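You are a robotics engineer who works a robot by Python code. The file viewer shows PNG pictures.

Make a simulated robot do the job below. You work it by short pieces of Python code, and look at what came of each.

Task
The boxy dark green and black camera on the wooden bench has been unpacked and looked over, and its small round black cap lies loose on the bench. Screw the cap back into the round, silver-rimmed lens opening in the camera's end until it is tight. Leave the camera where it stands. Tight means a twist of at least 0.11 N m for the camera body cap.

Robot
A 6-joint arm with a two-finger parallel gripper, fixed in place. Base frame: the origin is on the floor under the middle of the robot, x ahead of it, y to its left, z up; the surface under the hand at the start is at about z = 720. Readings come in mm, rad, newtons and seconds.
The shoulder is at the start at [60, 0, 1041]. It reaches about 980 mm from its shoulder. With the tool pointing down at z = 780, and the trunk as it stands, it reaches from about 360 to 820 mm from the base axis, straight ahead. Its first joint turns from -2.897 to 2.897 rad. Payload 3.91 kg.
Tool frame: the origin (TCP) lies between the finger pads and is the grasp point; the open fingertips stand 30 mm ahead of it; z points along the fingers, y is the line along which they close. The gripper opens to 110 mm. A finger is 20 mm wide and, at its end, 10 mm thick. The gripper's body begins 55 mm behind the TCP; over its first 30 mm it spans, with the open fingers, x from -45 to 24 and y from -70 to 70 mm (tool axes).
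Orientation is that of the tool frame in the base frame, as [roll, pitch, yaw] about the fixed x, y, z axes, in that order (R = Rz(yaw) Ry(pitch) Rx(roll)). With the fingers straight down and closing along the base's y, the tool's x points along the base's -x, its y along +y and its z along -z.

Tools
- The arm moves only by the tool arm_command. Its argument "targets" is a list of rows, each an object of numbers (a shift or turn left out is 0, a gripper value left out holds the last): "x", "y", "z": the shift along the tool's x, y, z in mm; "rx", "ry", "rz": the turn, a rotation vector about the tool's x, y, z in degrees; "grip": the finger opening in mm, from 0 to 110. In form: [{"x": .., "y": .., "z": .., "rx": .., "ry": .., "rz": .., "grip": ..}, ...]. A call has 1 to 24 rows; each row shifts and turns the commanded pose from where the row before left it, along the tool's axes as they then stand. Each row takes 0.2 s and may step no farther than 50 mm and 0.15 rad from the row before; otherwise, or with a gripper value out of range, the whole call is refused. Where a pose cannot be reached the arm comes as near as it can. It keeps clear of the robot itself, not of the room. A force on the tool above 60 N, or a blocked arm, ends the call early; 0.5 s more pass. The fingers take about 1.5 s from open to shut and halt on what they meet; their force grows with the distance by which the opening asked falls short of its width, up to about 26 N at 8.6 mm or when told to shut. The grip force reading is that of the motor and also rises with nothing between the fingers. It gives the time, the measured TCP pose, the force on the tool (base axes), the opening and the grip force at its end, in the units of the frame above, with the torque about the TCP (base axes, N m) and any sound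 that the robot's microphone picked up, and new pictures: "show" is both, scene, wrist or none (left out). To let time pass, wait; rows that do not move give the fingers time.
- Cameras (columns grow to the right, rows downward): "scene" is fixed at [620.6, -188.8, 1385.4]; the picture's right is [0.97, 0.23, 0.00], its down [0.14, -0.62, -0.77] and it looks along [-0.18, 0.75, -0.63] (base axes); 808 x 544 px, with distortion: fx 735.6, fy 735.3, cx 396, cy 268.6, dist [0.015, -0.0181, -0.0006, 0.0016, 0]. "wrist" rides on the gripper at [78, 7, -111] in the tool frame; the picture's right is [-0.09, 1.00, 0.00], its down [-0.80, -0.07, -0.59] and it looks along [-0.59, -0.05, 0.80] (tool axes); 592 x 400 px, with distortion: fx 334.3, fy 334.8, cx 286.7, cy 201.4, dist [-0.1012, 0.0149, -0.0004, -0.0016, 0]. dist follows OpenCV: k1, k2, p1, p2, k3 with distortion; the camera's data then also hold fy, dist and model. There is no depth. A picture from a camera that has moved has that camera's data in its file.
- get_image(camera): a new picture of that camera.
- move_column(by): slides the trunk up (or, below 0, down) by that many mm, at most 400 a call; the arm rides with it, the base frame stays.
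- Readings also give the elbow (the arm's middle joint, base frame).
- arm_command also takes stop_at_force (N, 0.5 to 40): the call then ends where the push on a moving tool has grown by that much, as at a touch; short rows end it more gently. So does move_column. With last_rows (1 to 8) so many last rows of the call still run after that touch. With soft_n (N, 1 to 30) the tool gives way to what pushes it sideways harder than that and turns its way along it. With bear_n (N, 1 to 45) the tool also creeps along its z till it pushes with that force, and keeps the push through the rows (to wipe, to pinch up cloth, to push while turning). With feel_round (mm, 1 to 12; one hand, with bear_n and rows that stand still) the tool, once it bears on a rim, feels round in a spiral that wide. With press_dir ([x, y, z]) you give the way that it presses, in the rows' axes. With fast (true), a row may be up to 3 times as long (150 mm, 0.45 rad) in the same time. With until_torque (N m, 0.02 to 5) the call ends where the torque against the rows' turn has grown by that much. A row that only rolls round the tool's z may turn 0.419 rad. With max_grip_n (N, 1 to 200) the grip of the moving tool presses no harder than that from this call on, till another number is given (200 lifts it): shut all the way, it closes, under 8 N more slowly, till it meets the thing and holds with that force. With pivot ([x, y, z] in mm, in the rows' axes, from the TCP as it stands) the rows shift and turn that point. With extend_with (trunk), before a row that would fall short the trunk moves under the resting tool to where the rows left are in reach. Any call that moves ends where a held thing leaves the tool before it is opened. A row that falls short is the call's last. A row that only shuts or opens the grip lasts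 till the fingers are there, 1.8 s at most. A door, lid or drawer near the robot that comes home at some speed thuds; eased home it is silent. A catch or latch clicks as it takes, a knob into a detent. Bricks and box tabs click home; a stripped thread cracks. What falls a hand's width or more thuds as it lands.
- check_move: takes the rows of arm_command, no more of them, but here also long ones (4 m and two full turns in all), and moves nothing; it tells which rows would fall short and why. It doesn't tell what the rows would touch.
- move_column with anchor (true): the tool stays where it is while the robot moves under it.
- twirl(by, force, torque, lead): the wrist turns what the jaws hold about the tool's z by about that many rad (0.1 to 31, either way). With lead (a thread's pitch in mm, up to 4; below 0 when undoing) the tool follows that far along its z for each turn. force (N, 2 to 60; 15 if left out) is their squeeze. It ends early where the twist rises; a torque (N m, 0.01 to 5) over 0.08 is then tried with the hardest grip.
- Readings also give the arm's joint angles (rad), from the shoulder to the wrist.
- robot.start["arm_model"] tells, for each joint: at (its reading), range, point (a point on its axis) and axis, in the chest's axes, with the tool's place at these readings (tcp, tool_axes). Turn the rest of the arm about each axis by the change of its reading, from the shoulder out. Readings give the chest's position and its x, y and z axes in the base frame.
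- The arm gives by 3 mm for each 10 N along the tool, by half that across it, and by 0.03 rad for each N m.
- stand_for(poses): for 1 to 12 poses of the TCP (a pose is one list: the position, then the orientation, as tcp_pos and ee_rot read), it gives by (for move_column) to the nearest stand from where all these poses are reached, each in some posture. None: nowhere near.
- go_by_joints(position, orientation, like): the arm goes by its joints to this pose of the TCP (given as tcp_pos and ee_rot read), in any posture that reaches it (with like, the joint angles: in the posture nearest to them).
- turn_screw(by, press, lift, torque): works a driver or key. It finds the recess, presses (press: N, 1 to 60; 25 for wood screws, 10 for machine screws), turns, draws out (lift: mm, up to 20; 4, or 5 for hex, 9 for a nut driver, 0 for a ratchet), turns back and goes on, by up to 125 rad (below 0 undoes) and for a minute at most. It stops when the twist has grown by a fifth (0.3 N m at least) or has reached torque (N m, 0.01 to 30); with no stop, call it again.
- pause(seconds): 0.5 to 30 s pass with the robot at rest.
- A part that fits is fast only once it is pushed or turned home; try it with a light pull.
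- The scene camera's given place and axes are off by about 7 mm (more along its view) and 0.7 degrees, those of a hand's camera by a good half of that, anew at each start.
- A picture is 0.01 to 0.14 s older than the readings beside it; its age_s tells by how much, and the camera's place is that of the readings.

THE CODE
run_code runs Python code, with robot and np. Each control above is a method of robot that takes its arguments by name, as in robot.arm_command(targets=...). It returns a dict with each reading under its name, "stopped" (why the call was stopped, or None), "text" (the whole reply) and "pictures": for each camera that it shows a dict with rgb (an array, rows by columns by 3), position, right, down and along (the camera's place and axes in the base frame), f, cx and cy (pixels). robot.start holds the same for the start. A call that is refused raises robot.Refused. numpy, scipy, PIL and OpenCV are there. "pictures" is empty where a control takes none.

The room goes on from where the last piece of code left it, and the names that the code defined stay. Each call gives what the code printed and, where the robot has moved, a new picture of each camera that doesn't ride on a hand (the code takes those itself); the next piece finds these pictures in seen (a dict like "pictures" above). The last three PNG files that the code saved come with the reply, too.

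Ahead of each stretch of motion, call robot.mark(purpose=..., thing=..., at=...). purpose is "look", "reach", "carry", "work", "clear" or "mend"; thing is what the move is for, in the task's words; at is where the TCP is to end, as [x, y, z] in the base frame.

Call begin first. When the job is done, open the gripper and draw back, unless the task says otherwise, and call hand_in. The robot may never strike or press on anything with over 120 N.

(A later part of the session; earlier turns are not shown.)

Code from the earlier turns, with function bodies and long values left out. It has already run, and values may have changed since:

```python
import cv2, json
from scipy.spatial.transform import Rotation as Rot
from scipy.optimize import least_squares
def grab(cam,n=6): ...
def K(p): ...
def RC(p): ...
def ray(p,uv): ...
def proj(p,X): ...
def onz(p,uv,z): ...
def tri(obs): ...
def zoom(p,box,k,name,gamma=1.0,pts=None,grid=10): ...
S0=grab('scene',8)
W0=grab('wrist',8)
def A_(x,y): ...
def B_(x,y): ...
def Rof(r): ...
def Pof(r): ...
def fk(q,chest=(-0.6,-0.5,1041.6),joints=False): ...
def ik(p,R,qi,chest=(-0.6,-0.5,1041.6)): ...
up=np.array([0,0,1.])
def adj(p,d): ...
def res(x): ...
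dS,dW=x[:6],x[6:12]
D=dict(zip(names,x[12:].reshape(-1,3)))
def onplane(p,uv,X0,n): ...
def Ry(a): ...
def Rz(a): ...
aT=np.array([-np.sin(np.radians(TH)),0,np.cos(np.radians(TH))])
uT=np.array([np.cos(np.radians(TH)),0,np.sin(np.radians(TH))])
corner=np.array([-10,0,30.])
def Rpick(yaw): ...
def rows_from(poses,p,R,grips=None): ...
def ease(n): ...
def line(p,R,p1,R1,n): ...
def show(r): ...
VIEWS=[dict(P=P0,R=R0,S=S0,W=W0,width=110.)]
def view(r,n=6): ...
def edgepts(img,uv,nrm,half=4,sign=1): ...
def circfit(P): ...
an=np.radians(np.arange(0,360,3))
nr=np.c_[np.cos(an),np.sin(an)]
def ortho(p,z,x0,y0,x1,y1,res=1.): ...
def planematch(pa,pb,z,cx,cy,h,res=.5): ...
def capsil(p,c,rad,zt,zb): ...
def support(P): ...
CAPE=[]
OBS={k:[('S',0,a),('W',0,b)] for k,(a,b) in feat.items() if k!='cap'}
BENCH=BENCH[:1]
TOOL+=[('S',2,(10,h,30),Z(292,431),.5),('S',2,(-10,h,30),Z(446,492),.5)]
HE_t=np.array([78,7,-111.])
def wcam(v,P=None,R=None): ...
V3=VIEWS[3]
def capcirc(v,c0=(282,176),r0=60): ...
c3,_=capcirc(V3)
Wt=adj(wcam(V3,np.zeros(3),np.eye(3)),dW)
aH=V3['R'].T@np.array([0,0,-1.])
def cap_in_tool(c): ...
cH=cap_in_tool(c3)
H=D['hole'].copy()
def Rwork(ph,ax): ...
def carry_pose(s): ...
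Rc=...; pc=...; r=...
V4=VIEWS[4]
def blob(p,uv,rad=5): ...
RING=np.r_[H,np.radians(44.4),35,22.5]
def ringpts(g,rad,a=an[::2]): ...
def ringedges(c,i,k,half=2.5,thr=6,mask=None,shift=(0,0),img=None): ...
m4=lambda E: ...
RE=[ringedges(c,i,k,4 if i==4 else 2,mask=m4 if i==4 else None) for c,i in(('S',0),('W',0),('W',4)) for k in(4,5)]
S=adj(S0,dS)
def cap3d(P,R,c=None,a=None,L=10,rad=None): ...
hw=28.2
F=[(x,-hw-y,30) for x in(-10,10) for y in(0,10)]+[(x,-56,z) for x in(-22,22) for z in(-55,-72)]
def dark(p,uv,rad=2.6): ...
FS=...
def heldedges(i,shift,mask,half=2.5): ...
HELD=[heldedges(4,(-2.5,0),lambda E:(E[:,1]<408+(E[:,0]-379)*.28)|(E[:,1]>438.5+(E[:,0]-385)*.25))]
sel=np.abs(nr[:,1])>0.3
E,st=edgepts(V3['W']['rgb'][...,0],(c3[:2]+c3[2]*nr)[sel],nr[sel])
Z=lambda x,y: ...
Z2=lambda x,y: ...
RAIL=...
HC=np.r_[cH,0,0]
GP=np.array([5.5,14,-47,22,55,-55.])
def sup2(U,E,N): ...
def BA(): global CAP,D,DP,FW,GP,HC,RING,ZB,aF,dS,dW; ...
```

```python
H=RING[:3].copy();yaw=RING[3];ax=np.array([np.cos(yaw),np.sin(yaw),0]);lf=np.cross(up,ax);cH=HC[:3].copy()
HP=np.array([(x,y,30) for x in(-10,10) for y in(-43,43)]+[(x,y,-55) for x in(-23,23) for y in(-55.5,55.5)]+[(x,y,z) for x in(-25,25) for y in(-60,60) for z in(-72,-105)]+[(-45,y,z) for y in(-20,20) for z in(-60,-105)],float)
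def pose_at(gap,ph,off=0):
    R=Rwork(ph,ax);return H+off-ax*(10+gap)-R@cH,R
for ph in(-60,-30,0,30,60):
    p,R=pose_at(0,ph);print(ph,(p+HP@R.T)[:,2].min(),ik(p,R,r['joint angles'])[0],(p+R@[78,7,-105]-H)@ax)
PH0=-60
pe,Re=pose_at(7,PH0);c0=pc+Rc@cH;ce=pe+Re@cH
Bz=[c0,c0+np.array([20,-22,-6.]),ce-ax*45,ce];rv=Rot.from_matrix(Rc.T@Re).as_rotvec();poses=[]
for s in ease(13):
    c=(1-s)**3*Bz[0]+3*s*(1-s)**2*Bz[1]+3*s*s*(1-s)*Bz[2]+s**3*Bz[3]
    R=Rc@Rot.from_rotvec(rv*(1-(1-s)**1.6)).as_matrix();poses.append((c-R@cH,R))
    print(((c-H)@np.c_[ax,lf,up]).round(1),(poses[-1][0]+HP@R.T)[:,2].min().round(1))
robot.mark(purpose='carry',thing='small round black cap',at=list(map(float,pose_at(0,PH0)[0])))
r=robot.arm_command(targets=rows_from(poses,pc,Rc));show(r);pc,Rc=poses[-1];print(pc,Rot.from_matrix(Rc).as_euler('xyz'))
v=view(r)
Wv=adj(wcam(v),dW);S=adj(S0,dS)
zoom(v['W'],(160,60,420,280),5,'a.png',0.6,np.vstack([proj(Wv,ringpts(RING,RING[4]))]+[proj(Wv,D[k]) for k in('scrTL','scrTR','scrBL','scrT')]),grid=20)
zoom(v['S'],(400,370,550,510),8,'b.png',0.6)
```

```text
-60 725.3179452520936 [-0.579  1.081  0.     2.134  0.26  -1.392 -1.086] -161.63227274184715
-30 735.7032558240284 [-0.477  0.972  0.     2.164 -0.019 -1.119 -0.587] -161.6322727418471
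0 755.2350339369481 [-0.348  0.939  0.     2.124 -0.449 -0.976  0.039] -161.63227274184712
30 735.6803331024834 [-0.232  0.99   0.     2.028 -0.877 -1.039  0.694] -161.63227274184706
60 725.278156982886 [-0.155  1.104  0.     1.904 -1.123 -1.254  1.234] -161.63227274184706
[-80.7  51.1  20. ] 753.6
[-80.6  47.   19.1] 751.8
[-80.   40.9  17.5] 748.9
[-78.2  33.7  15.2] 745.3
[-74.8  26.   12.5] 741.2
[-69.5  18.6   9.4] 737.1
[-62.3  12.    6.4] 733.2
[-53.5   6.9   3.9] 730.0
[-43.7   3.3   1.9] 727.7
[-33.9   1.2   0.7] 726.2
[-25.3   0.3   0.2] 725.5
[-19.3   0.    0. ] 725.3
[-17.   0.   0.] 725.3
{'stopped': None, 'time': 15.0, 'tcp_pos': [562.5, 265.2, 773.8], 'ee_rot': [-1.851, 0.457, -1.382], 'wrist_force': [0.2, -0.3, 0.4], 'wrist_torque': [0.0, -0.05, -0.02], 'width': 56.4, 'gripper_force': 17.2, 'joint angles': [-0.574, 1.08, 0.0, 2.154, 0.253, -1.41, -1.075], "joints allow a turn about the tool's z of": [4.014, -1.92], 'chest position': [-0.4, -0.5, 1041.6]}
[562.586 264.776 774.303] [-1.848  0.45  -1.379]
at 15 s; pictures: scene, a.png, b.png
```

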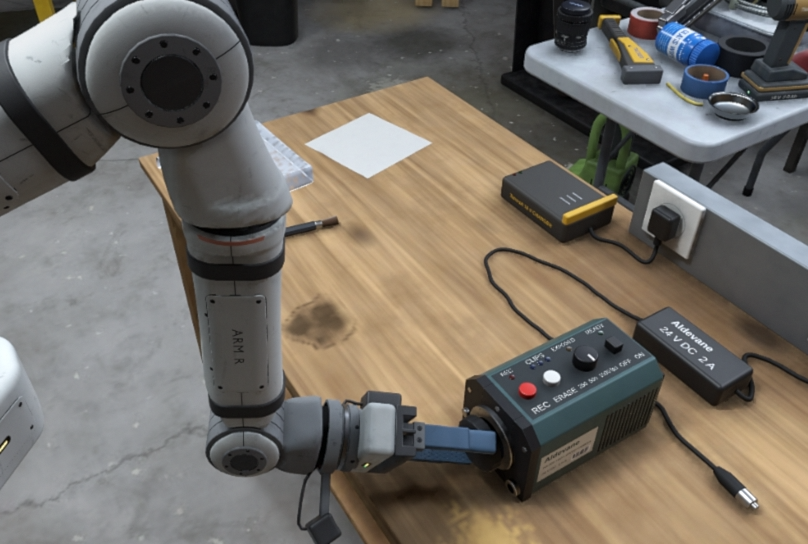

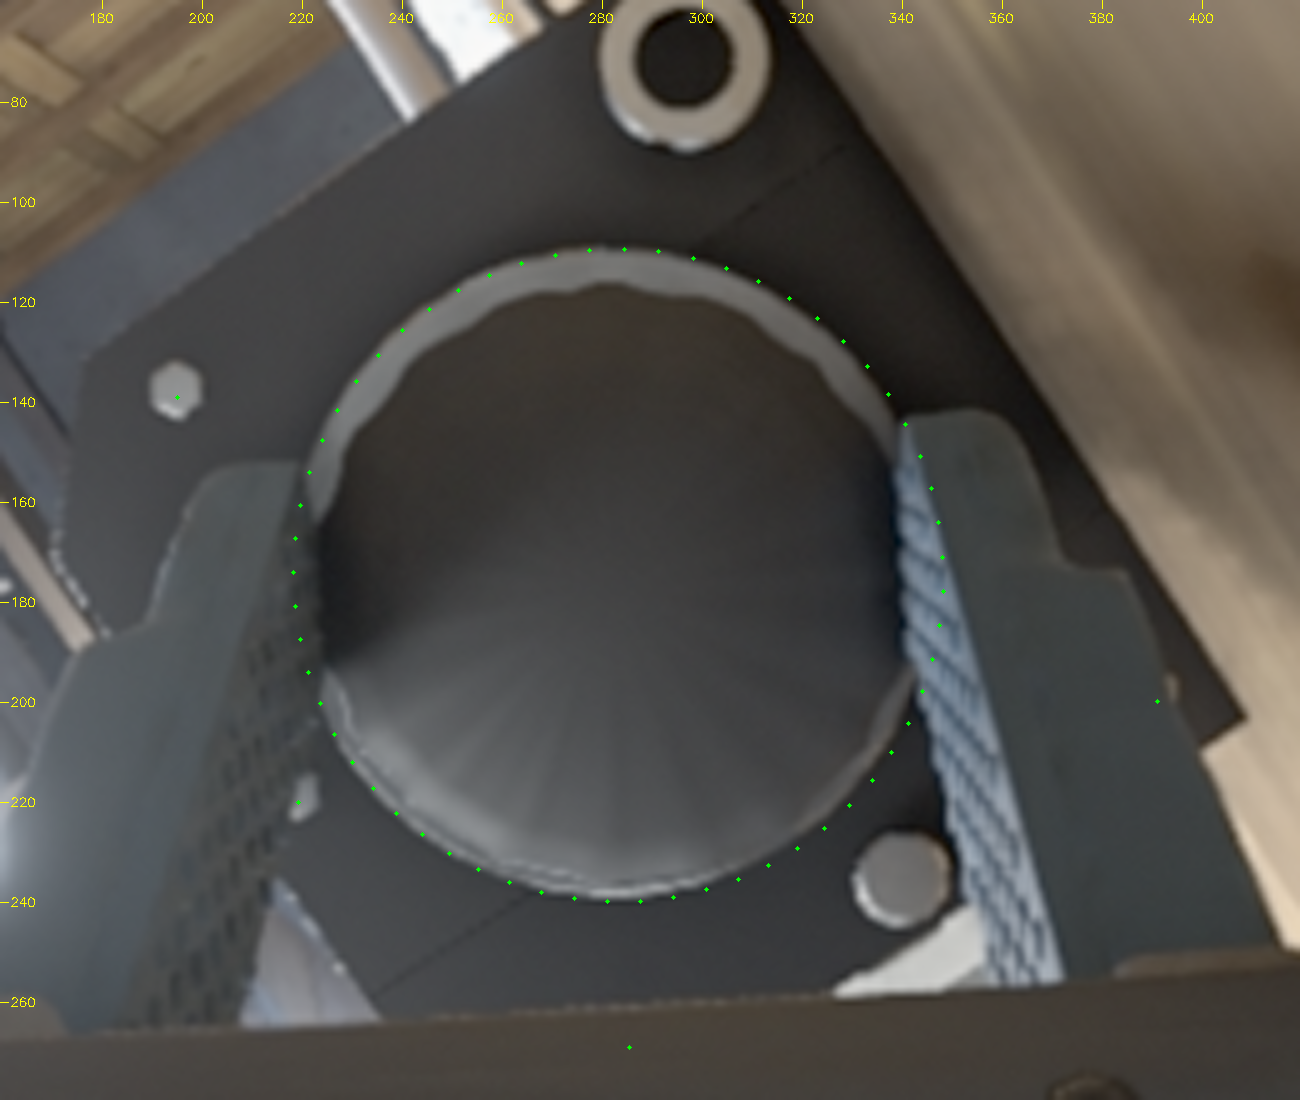

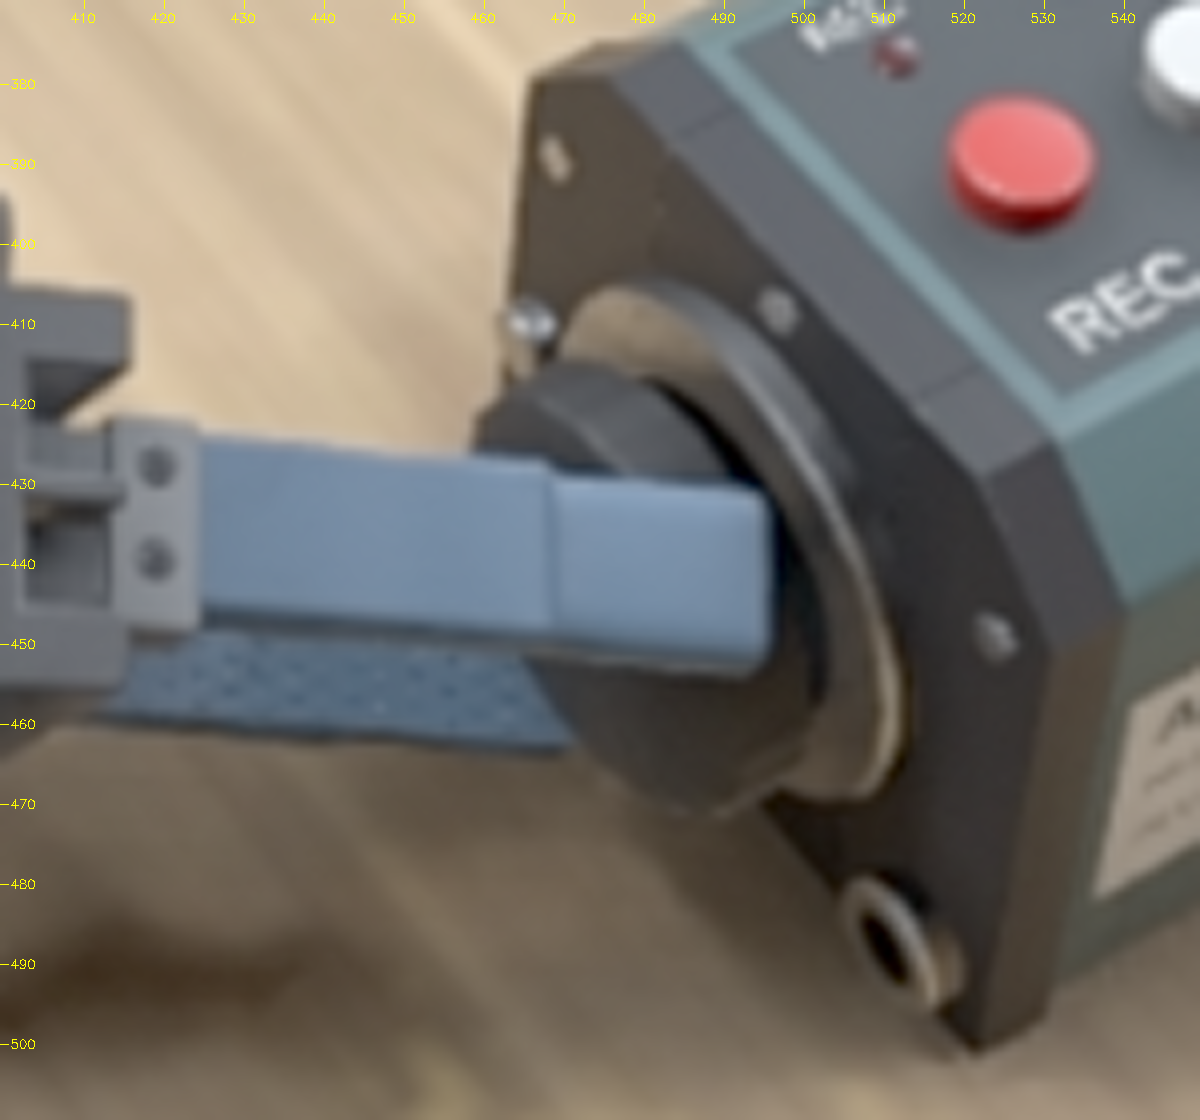

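```python
V5=VIEWS[5];Wt=adj(wcam(V3,np.zeros(3),np.eye(3)),dW)
def circ3(c,a,rad,n=nr):
    e1=np.cross(a,[0,1,0]);e1/=np.linalg.norm(e1);e2=np.cross(a,e1);return c+rad*(n[:,:1]*e1+n[:,1:]*e2)
def fitcirc_tool(v,c,a,rad,sign,mask,half=2.5,thr=4):
    for it in range(3):
        U=proj(Wt,circ3(c,a,rad));N=U-U.mean(0);N/=np.linalg.norm(N,axis=1)[:,None]
        E,st=edgepts(v['W']['rgb'].mean(2),U,N,half if it<2 else 1.5,sign);ok=(st>thr)&mask(E)
        s=least_squares(lambda x:sup2(proj(Wt,circ3(x,a,rad)),E[ok],N[ok]),c,loss='soft_l1',f_scale=.4);c=s.x
    return c,E[ok],s.fun.std()
mk=lambda E:(E[:,1]<140)|(E[:,1]>204)
def ring_in_tool(v,**k):
    a=v['R'].T@ax;return fitcirc_tool(v,v['R'].T@(H-v['P']),a,RING[4],-1,mk,**k)
rt,E,e=ring_in_tool(V5);print(rt,len(E),e)
FR=np.c_[ax,lf,up]
print('ring - cap underside (ax,left,up)',(V5['R']@(rt-cH-10*aH))@FR,'cap axis',(V5['R']@aH)@FR)
print('ring base',V5['P']+V5['R']@rt)
ct,E2,e=fitcirc_tool(V5,cH,aH,CAP[2],1,lambda E:(E[:,1]<150)|((E[:,1]>200)&(E[:,0]>315)),half=1.5);print(ct,cH,e)
zoom(V5['W'],(200,95,370,255),6,'a.png',0.6,np.vstack([E,proj(Wt,circ3(cH,aH,CAP[2]))]),grid=20)
zoom(V5['S'],(440,390,530,490),10,'b.png',0.5,proj(S,cap3d(V5['P'],V5['R']))[::2])
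```

```text
[-12.045  -1.354  39.462] 80 0.210260672032013
ring - cap underside (ax,left,up) [ 8.454 -0.976  1.156] cap axis [ 1.    -0.002  0.002]
ring base [597.293 287.171 770.489]
[-3.429 -0.119 24.23 ] [-3.023  0.027 23.349] 0.4858973912902748
at 15 s; pictures: a.png, b.png
```

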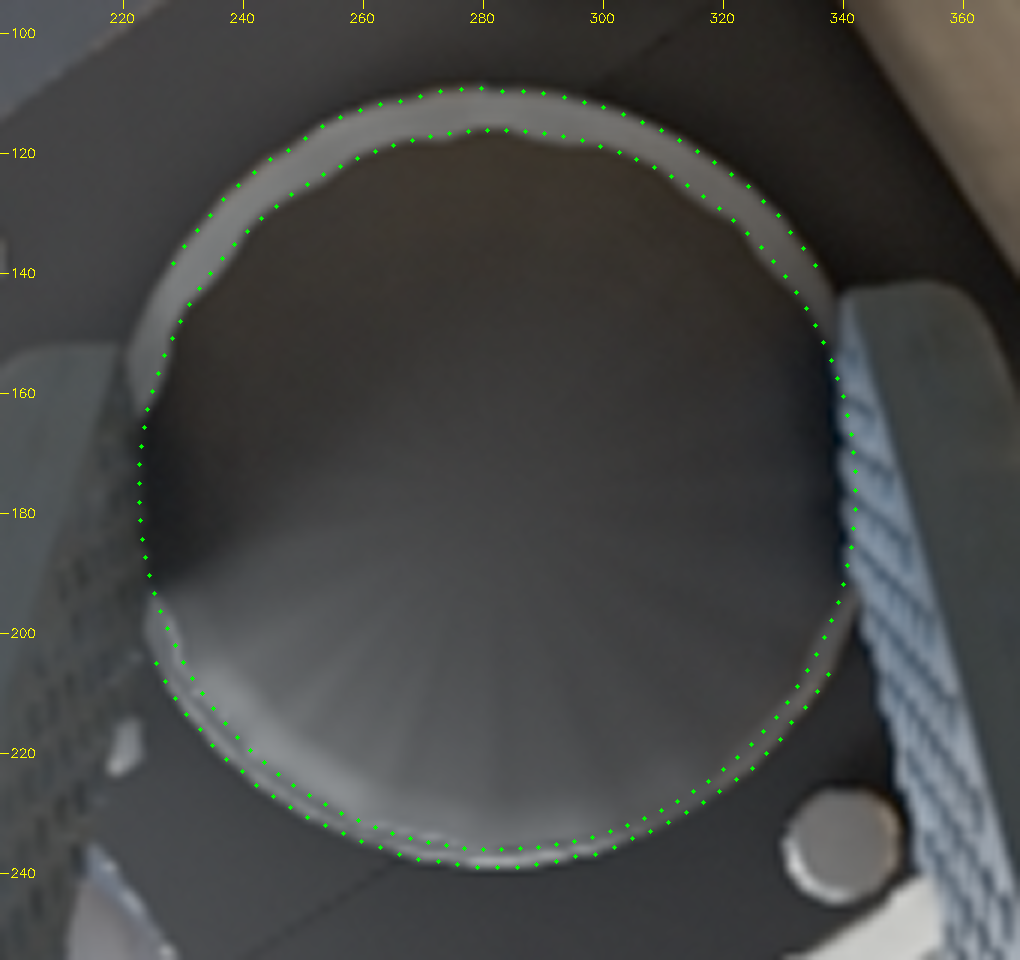

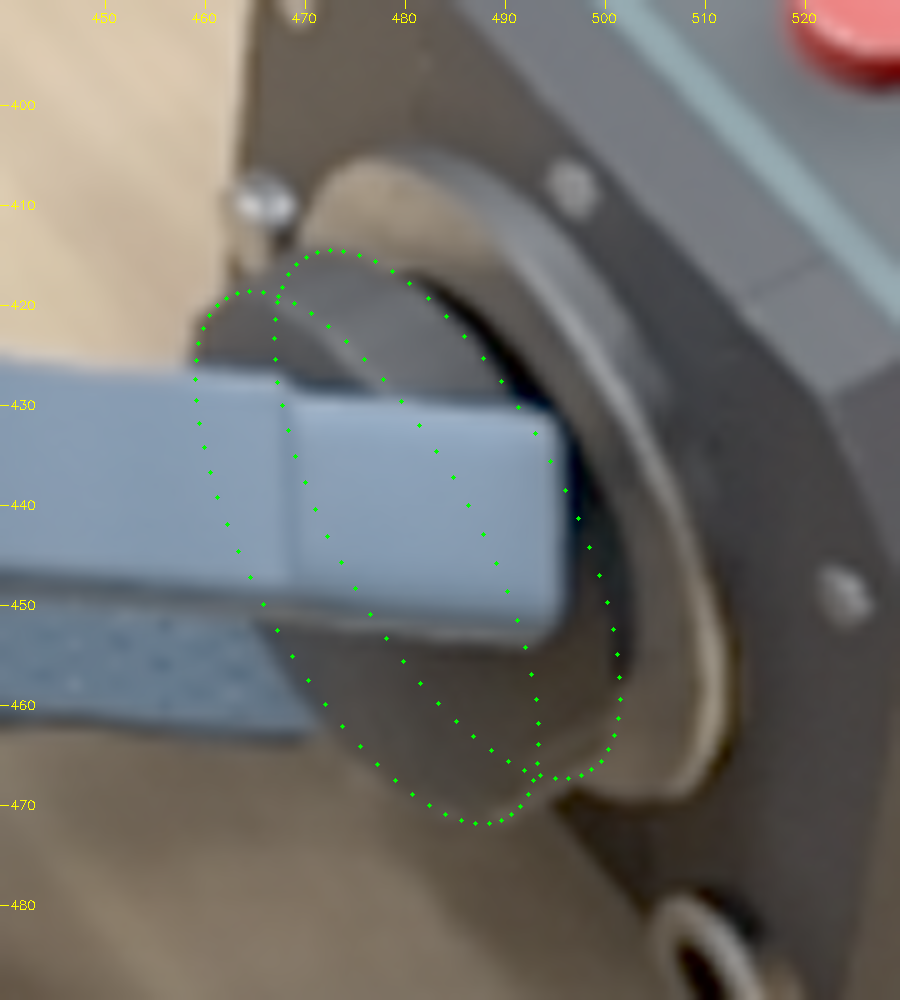

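```python
H=H+FR@[0,-0.9,1.0]
gaps=[6,4.2,2.8]+list(np.arange(2.0,-3.6,-.5))
poses=[pose_at(g,PH0,FR@[0,0.9,-1.0]*k) for g,k in zip(gaps,[.6,.2]+[0]*30)]
robot.mark(purpose='carry',thing='small round black cap',at=list(map(float,pose_at(0,PH0)[0])))
r=robot.arm_command(targets=rows_from(poses,pc,Rc),stop_at_force=2.0);print(r['text'])
def state(r):
    P,R=Pof(r),Rof(r);c=P+R@(cH+10*aH);F=np.array(r.get('mean force',r['wrist_force']));T=np.array(r['wrist_torque'])+np.cross((P-c)/1000,F)
    ph=np.degrees(Rot.from_matrix(R@Rwork(0,ax).T).as_rotvec()@ax)
    print('t',r['time'],'stop',r['stopped'],'| cap',(c-H)@FR,'ph %.1f'%ph,'F',F@FR,'T',T@FR,'w',r['width'],r['gripper_force'],{k:r[k] for k in r if 'sound' in k or 'heard' in k})
    return ph
state(r)
v=view(r);rt,E,e=ring_in_tool(v);print('ring - cap underside',(v['R']@(rt-cH-10*aH))@FR,e)
zoom(v['W'],(170,70,400,270),5,'a.png',0.6,proj(Wt,circ3(cH,aH,CAP[2]))[::2],grid=20)
zoom(v['S'],(430,370,550,510),8,'b.png',0.5)
```

```text
time: 16.5
tcp_pos: [567.4, 268.6, 774.2]
ee_rot: [-1.851, 0.457, -1.382]
wrist_force: [0.1, 1.0, -0.6]
wrist_torque: [0.01, 0.07, 0.05]
width: 56.4
gripper_force: 17.3
joint angles: [-0.574, 1.077, 0.0, 2.142, 0.253, -1.395, -1.08]
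elbow: [372.0, 198.3, 1196.0]
joints allow a turn about the tool's z of: [4.014, -1.92]
trunk travel left (down, up): [-466.0, 144.0]
chest position: [-0.4, -0.4, 1041.7]
chest axes: [[1.0, 0.0001, -0.0003], [-0.0001, 1.0, -0.0002], [0.0003, 0.0002, 1.0]]
stopped in row 5: the force on the tool changed by as much as was asked; the commanded pose now lies on the row's line, as far along as the tool got
t 16.5 stop stopped in row 5: the force on the tool changed by as much as was asked; the commanded pose now lies on the row's line, as far along as the tool got | cap [-0.896  0.198 -1.105] ph -59.6 F [ 0.775  0.64  -0.6  ] T [0.049 0.027 0.024] w 56.4 17.3 {}
ring - cap underside [3.07  0.013 0.281] 0.21575040740690896
at 16 s; pictures: scene, a.png, b.png
```

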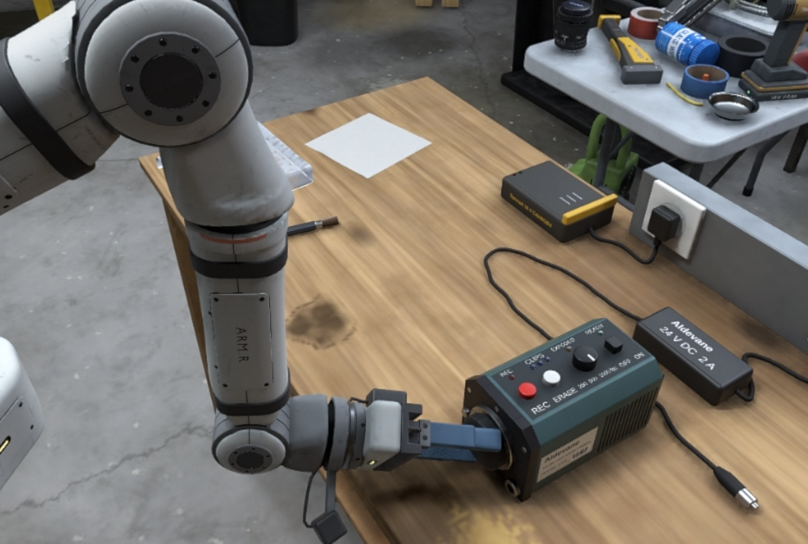

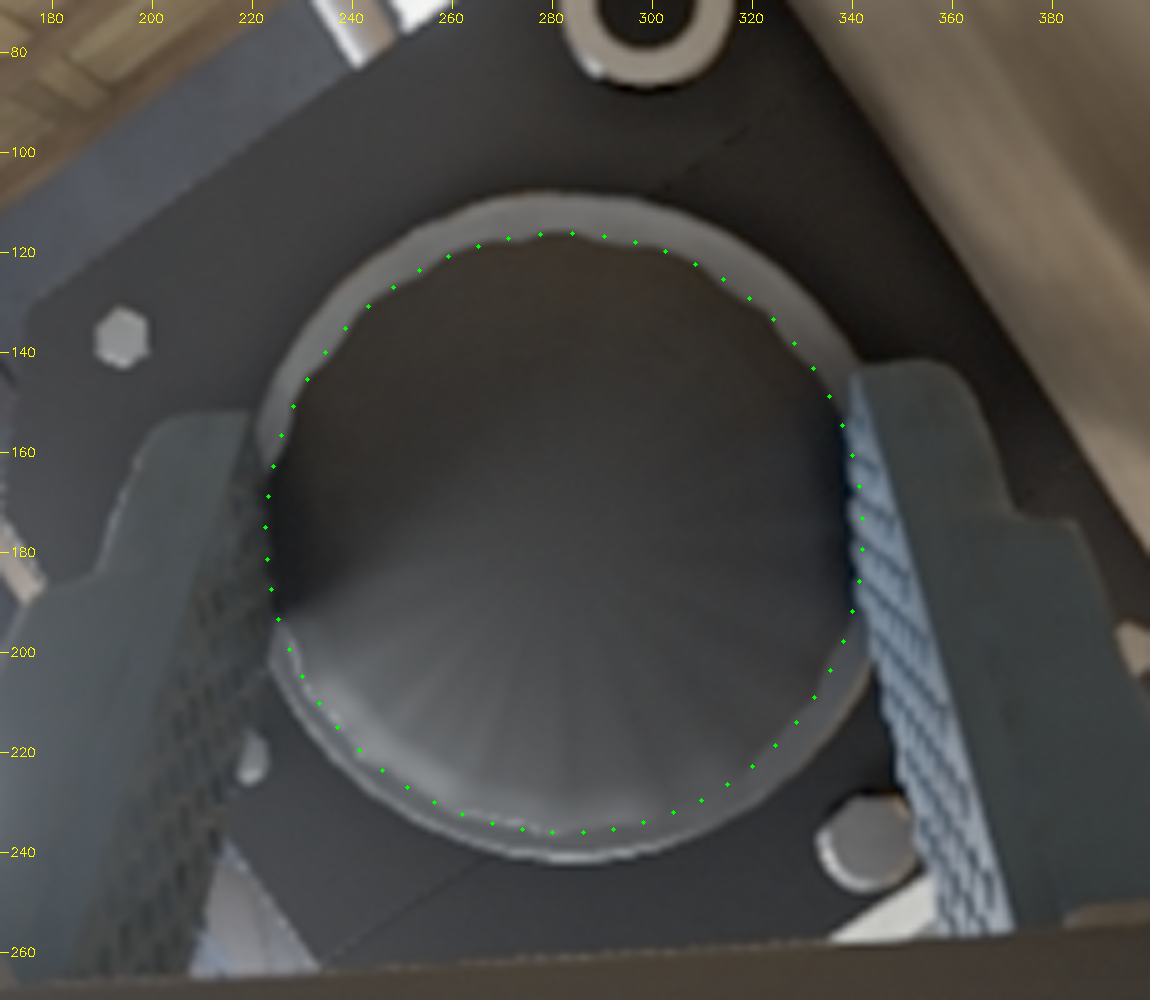

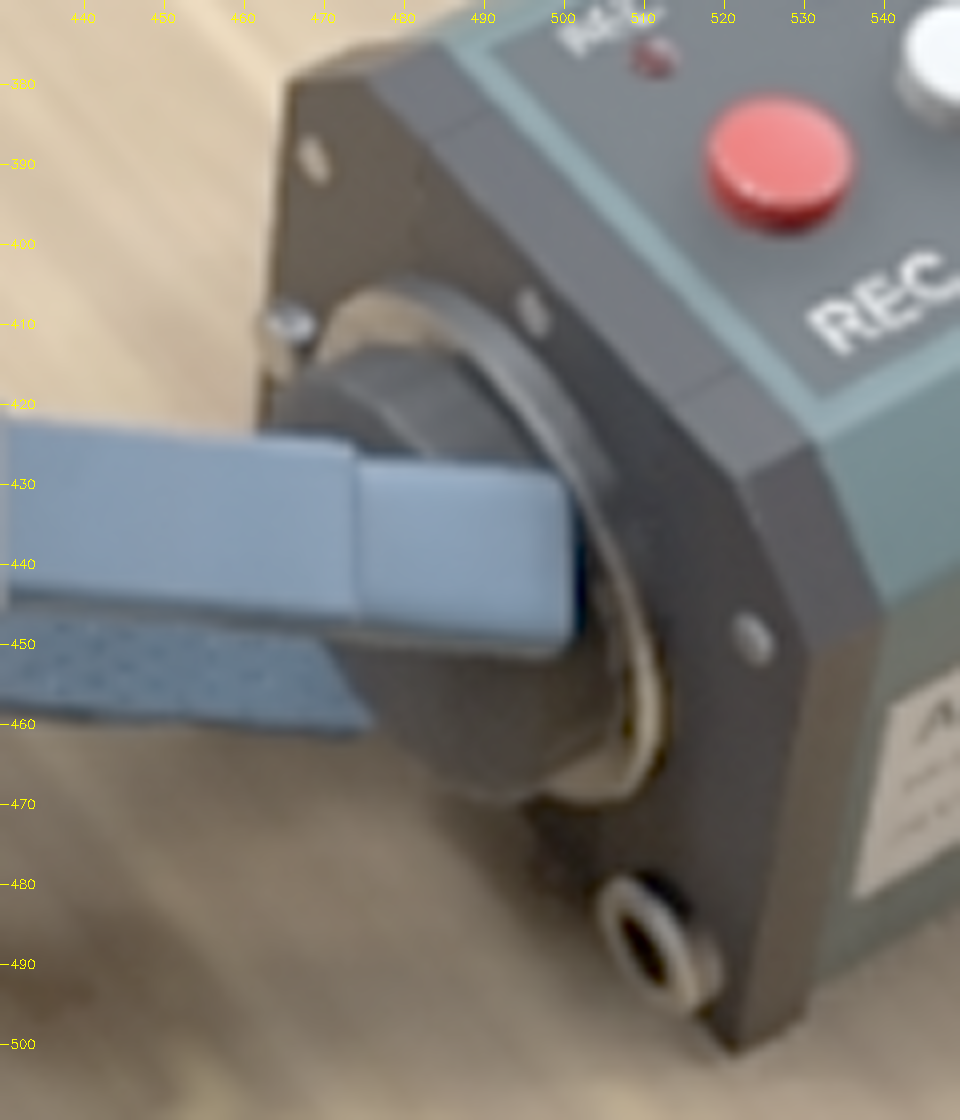

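```python
GAP=1.8;pc,Rc=pose_at(GAP,PH0)
poses=[pose_at(g,PH0) for g in(1.3,.8,.4)]
robot.mark(purpose='work',thing='small round black cap',at=list(map(float,poses[-1][0])))
r=robot.arm_command(targets=rows_from(poses,pc,Rc)+[{}]*3);state(r);GAP=.4;pc,Rc=poses[-1];print(r['text'])
def look(r,save=True):
    v=view(r);rt,E,e=ring_in_tool(v);v['rt']=rt
    print('ring - cap underside',(v['R']@(rt-cH-10*aH))@FR,round(e,2),len(E))
    a=S0['rgb'][320:412,515:660].mean(2).astype(np.float32);b=v['S']['rgb'][320:412,515:660].mean(2).astype(np.float32)
    try:
        _,M=cv2.findTransformECC(a,b,np.eye(2,3,dtype=np.float32),cv2.MOTION_EUCLIDEAN);print('camera shift px',M[:,2],'rot',np.degrees(M[1,0]))
    except Exception as ex: print('ecc fail')
    if save:
        zoom(v['W'],(170,70,400,270),4,'a.png',0.6,proj(Wt,circ3(cH,aH,CAP[2]))[::3],grid=20)
        zoom(v['S'],(430,370,550,510),7,'b.png',0.5)
    return v
v=look(r)
```

```text
t 17.7 stop None | cap [-0.826  0.302 -1.06 ] ph -59.5 F [-0.298  0.296 -1.94 ] T [0.018 0.001 0.023] w 56.4 17.7 {}
time: 17.7
tcp_pos: [567.4, 268.7, 774.3]
ee_rot: [-1.853, 0.457, -1.382]
wrist_force: [-1.5, -1.0, -2.5]
mean force: [-0.42, 0.0, -1.94]
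wrist_torque: [-0.02, 0.07, 0.03]
width: 56.4
gripper_force: 17.7
joint angles: [-0.574, 1.075, 0.0, 2.143, 0.255, -1.393, -1.08]
elbow: [370.3, 200.3, 1197.3]
joints allow a turn about the tool's z of: [4.014, -1.92]
trunk travel left (down, up): [-466.0, 144.0]
chest position: [-0.4, -0.5, 1041.6]
chest axes: [[1.0, 0.0001, -0.0003], [-0.0001, 1.0, -0.0001], [0.0003, 0.0001, 1.0]]
ring - cap underside [3.05  0.037 0.256] 0.22 82
camera shift px [-0.25   0.032] rot 0.018256586
at 18 s; pictures: scene, a.png, b.png
```

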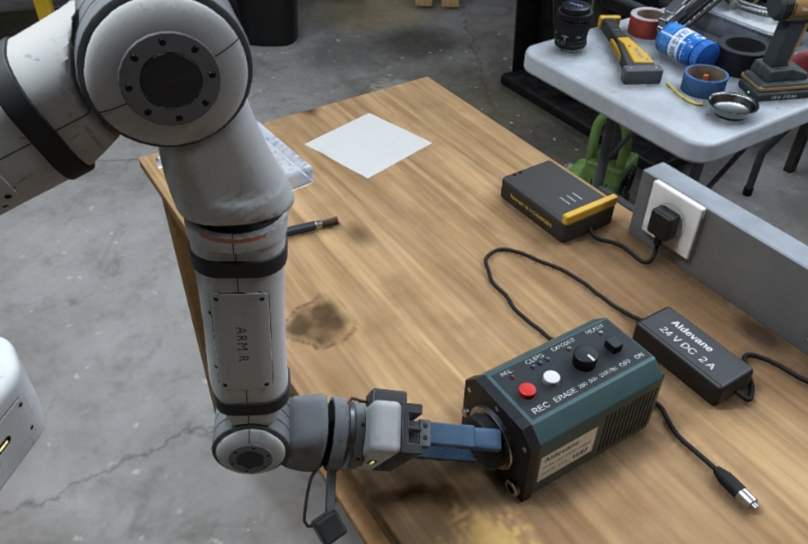

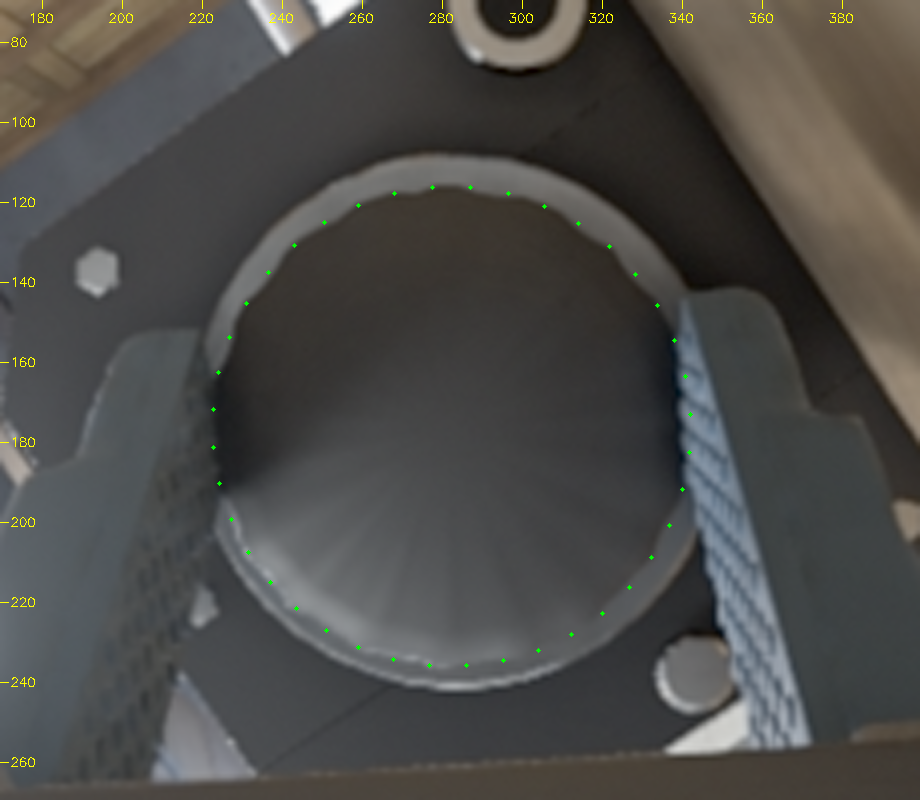

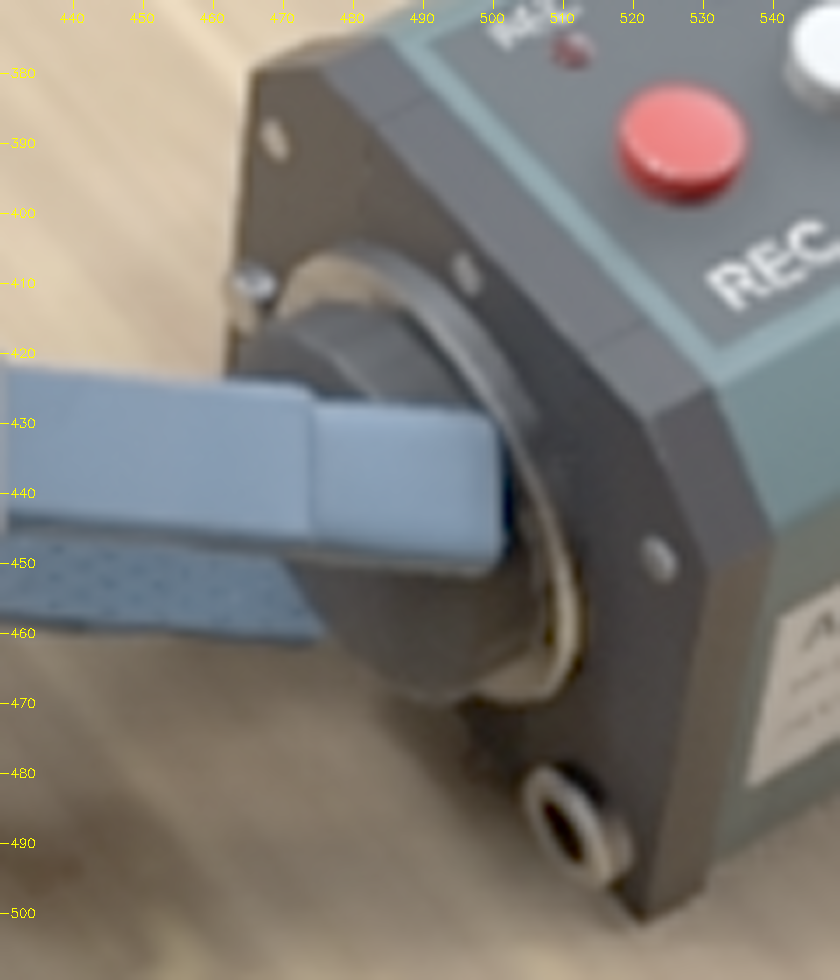

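```python
PH=PH0
def ramp(n,k=3):
    w_=np.minimum(1,np.minimum(np.arange(1,n+1),np.arange(n,0,-1))/k);return np.cumsum(w_)/w_.sum()
def arc(ph1,gap1,n,dH=np.zeros(3),k=3):
    return [pose_at(GAP+(gap1-GAP)*s,PH+(ph1-PH)*s,dH*s) for s in ramp(n,k)]
dH=FR@[0,0,-.3]
poses=arc(0,-0.1,12,dH)
robot.mark(purpose='work',thing='small round black cap',at=list(map(float,pose_at(0,60)[0])))
r=robot.arm_command(targets=rows_from(poses,pc,Rc),until_torque=0.15);state(r);print(r['text'].splitlines()[-2:])
if r['stopped'] is None: pc,Rc=poses[-1];PH=0;GAP=-.1;H=H+dH
v=look(r)
```

```text
t 20.4 stop None | cap [-0.44   0.362 -0.629] ph -0.1 F [-1.135  0.844 -2.8  ] T [-0.079 -0.099 -0.047] w 56.4 16.9 {}
['chest position: [-0.4, -0.4, 1041.6]', 'chest axes: [[1.0, 0.0001, -0.0004], [-0.0001, 1.0, -0.0002], [0.0004, 0.0002, 1.0]]']
ring - cap underside [2.67  0.114 0.184] 0.15 81
camera shift px [-0.243 -0.068] rot 0.05454424
at 20 s; pictures: scene, a.png, b.png
```

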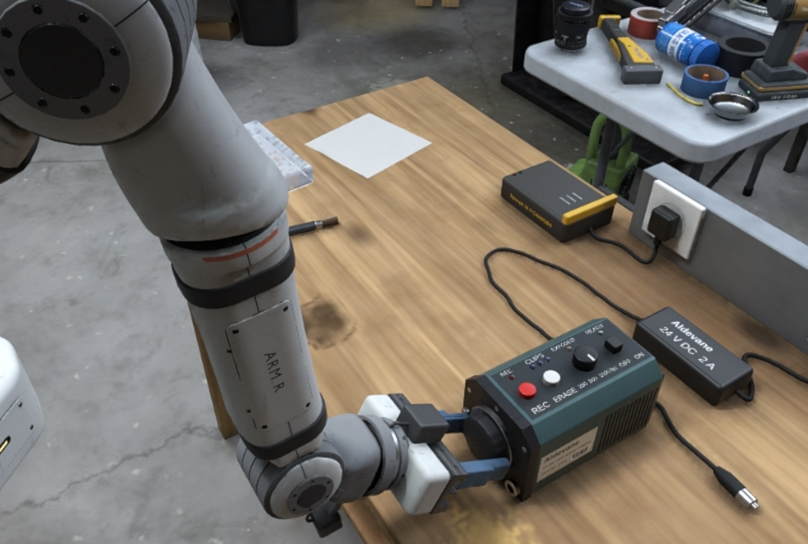

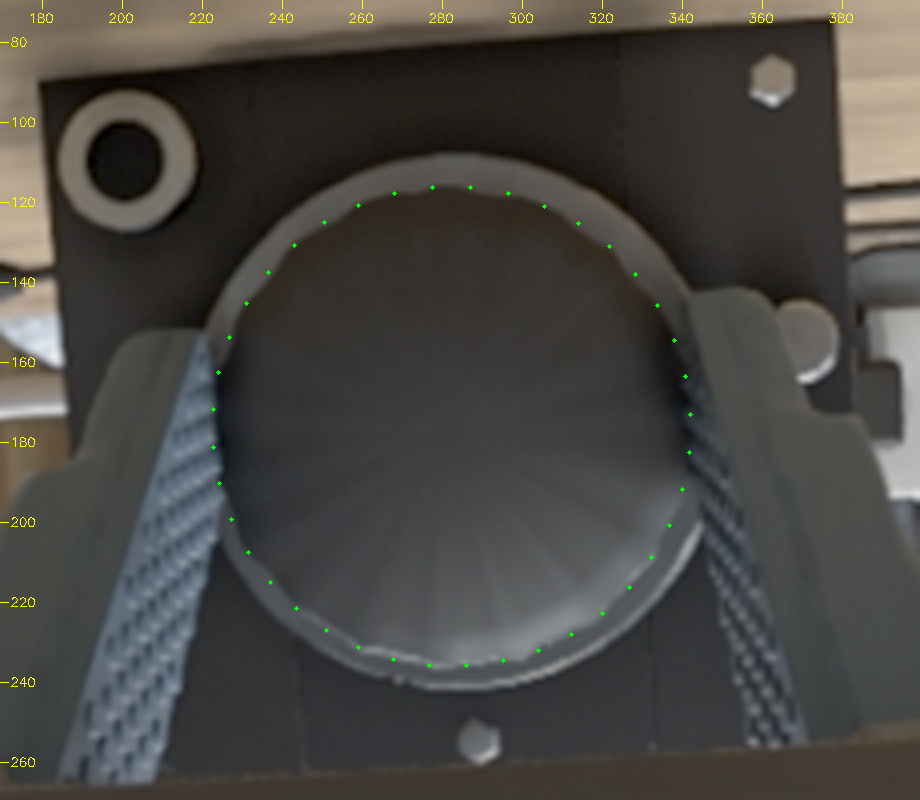

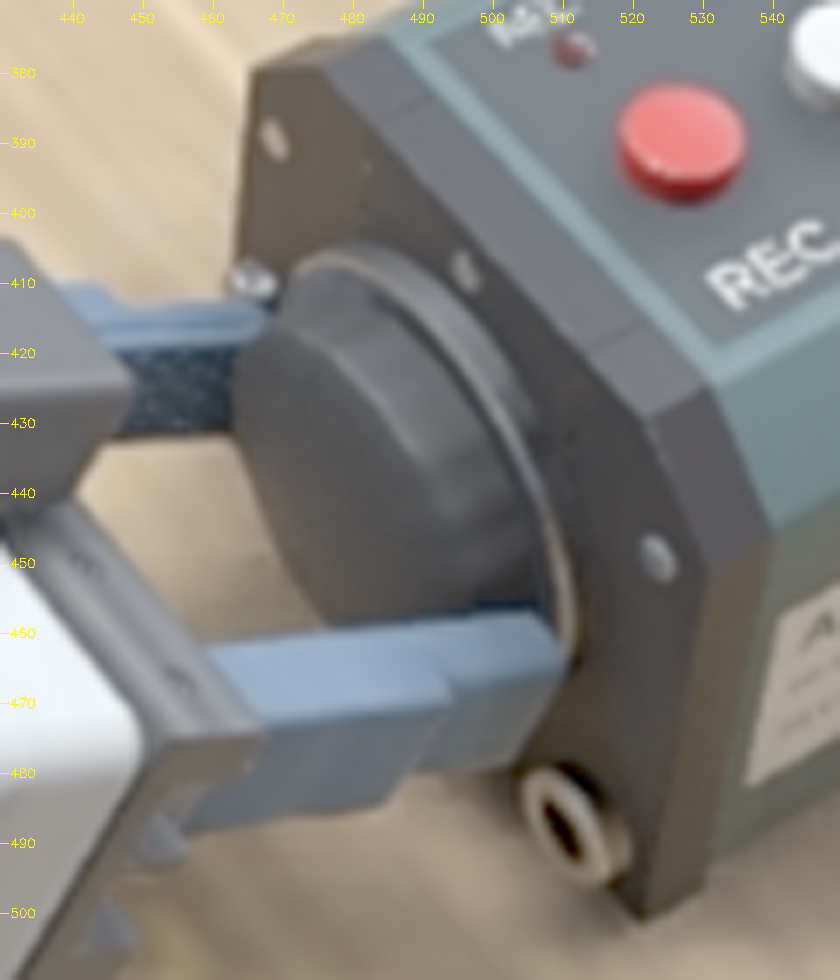

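```python
Wv=adj(wcam(v),dW)
for nm,a,b in(('socket',(170+126/4-.5,70+160/4-.5),A_(490,1020)),('stud',(170+800/4-.5,70+337/4-.5),A_(115,430))):
    X,e=tri([(Wv,a),(S,b)]);print(nm,(X-H)@FR,e)
dH=FR@[0,0.15,-.5]
poses=arc(60,-0.45,12,dH)
r=robot.arm_command(targets=rows_from(poses,pc,Rc)+[{}]*3,until_torque=0.15);state(r)
if r['stopped'] is None: pc,Rc=poses[-1];PH=60;GAP=-.45;H=H+dH
v=look(r)
```

```text
socket [  0.369 -38.783 -36.908] [np.float64(0.3438091247213127), np.float64(0.3438091247213301)]
stud [ 0.861 44.936 -8.707] [np.float64(0.18039946795136985), np.float64(0.18039946795145595)]
t 21.2 stop stopped in row 3: the torque grew by the amount asked; the commanded pose is now the measured one | cap [-0.334  0.327 -0.556] ph 1.7 F [-0.709  0.421  0.4  ] T [ 0.011 -0.065 -0.003] w 56.5 17.8 {}
ring - cap underside [2.812 0.026 0.326] 0.27 81
camera shift px [-0.243 -0.077] rot 0.05455922
at 21 s; pictures: scene, a.png, b.png
```

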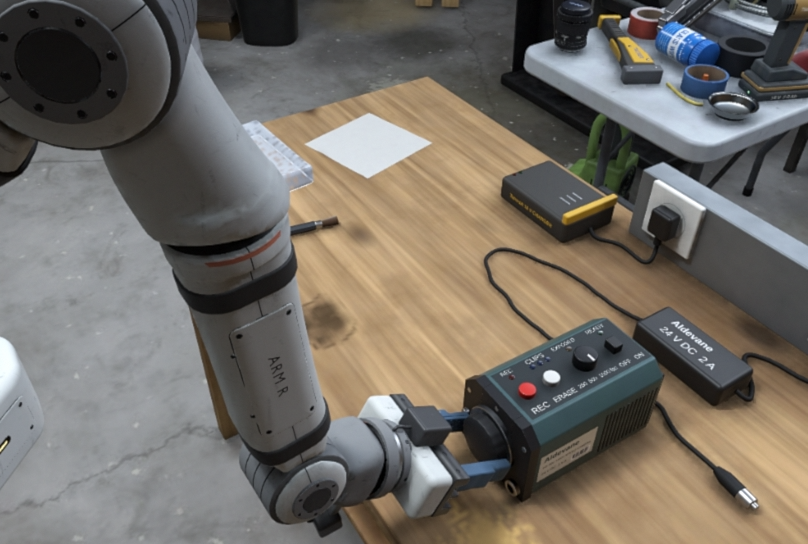

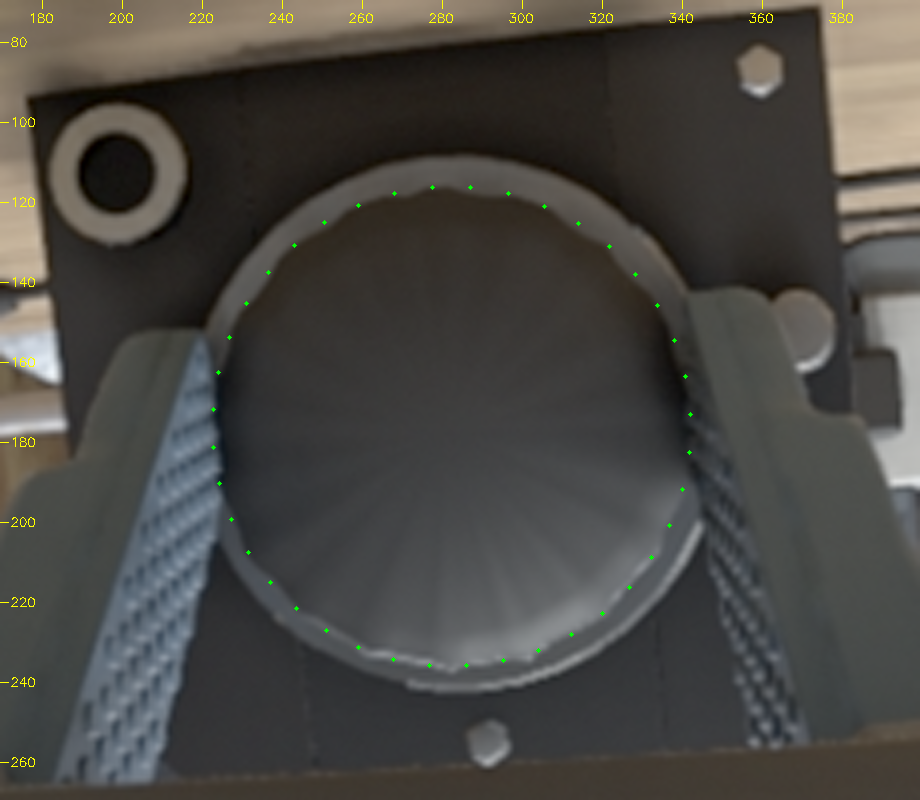

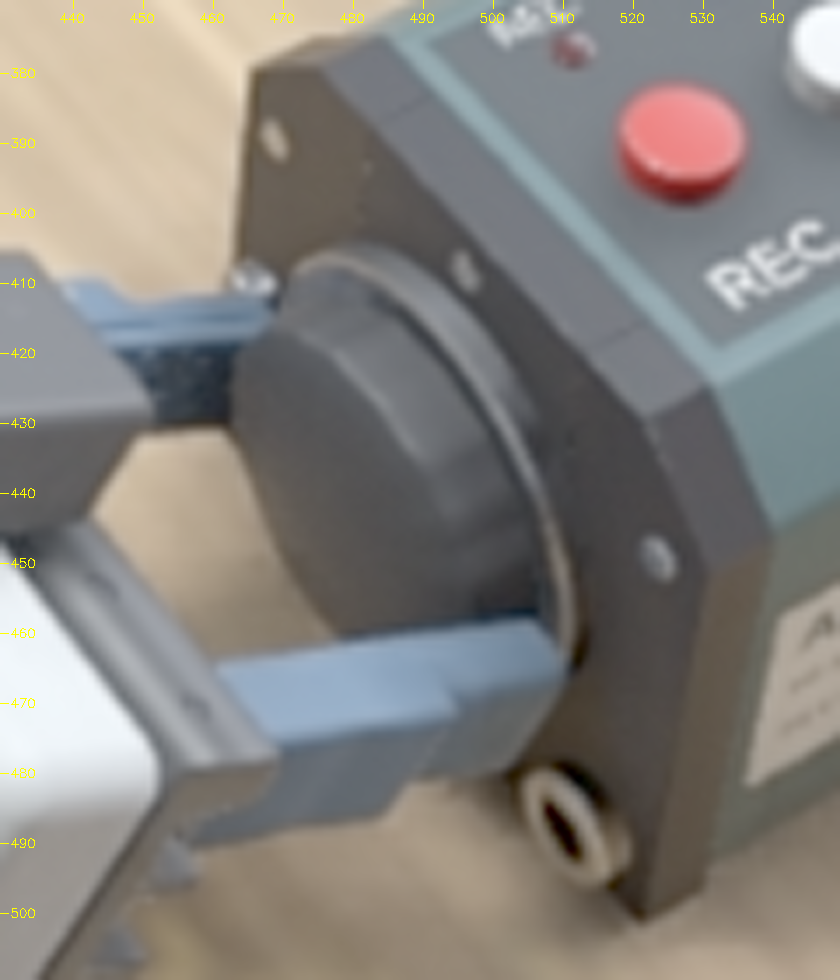

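```python
v=VIEWS[-1];Sx=grab('scene',16)
def capb(gap,L=10,sh=np.zeros(3)):
    return np.vstack([ringpts(np.r_[RING[:3]+sh-ax*(gap+l),RING[3]],CAP[2]) for l in(0,L)])
sh=-0.25*np.array(S['right'])
zoom(Sx,(455,395,520,475),14,'a.png',0.45,None)
zoom(Sx,(455,395,520,475),14,'b.png',0.45,proj(S,capb(0,sh=sh)))
zoom(Sx,(455,395,520,475),14,'c.png',0.45,proj(S,capb(2,sh=sh)))
for i in range(3):
    r=robot.pause(seconds=.5);state(r)
print(r['text'])
```

```text
t 21.8 stop None | cap [-0.316  0.326 -0.494] ph 1.7 F [-0.328  0.522 -0.21 ] T [ 0.031 -0.045  0.023] w 56.5 17.8 {}
t 22.3 stop None | cap [-0.316  0.326 -0.494] ph 1.7 F [-0.482  0.168 -0.01 ] T [ 0.013 -0.033  0.025] w 56.5 18.0 {}
t 22.8 stop None | cap [-0.316  0.326 -0.494] ph 1.7 F [-0.093  0.275  0.24 ] T [ 0.026 -0.007 -0.019] w 56.5 18.1 {}
time: 22.8
tcp_pos: [573.4, 263.4, 779.2]
ee_rot: [3.083, 1.043, -2.418]
wrist_force: [-0.4, -0.3, 0.8]
mean force: [-0.26, 0.13, 0.24]
wrist_torque: [0.03, 0.01, -0.01]
width: 56.5
gripper_force: 18.1
joint angles: [-0.337, 0.935, 0.0, 2.126, -0.478, -0.974, 0.077]
elbow: [386.2, 113.4, 1245.4]
trunk travel left (down, up): [-466.0, 144.0]
chest position: [-0.5, -0.5, 1041.6]
chest axes: [[1.0, 0.0001, -0.0001], [-0.0001, 1.0, 0.0], [0.0001, 0.0, 1.0]]
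at 23 s; pictures: scene, a.png, b.png, c.png
```

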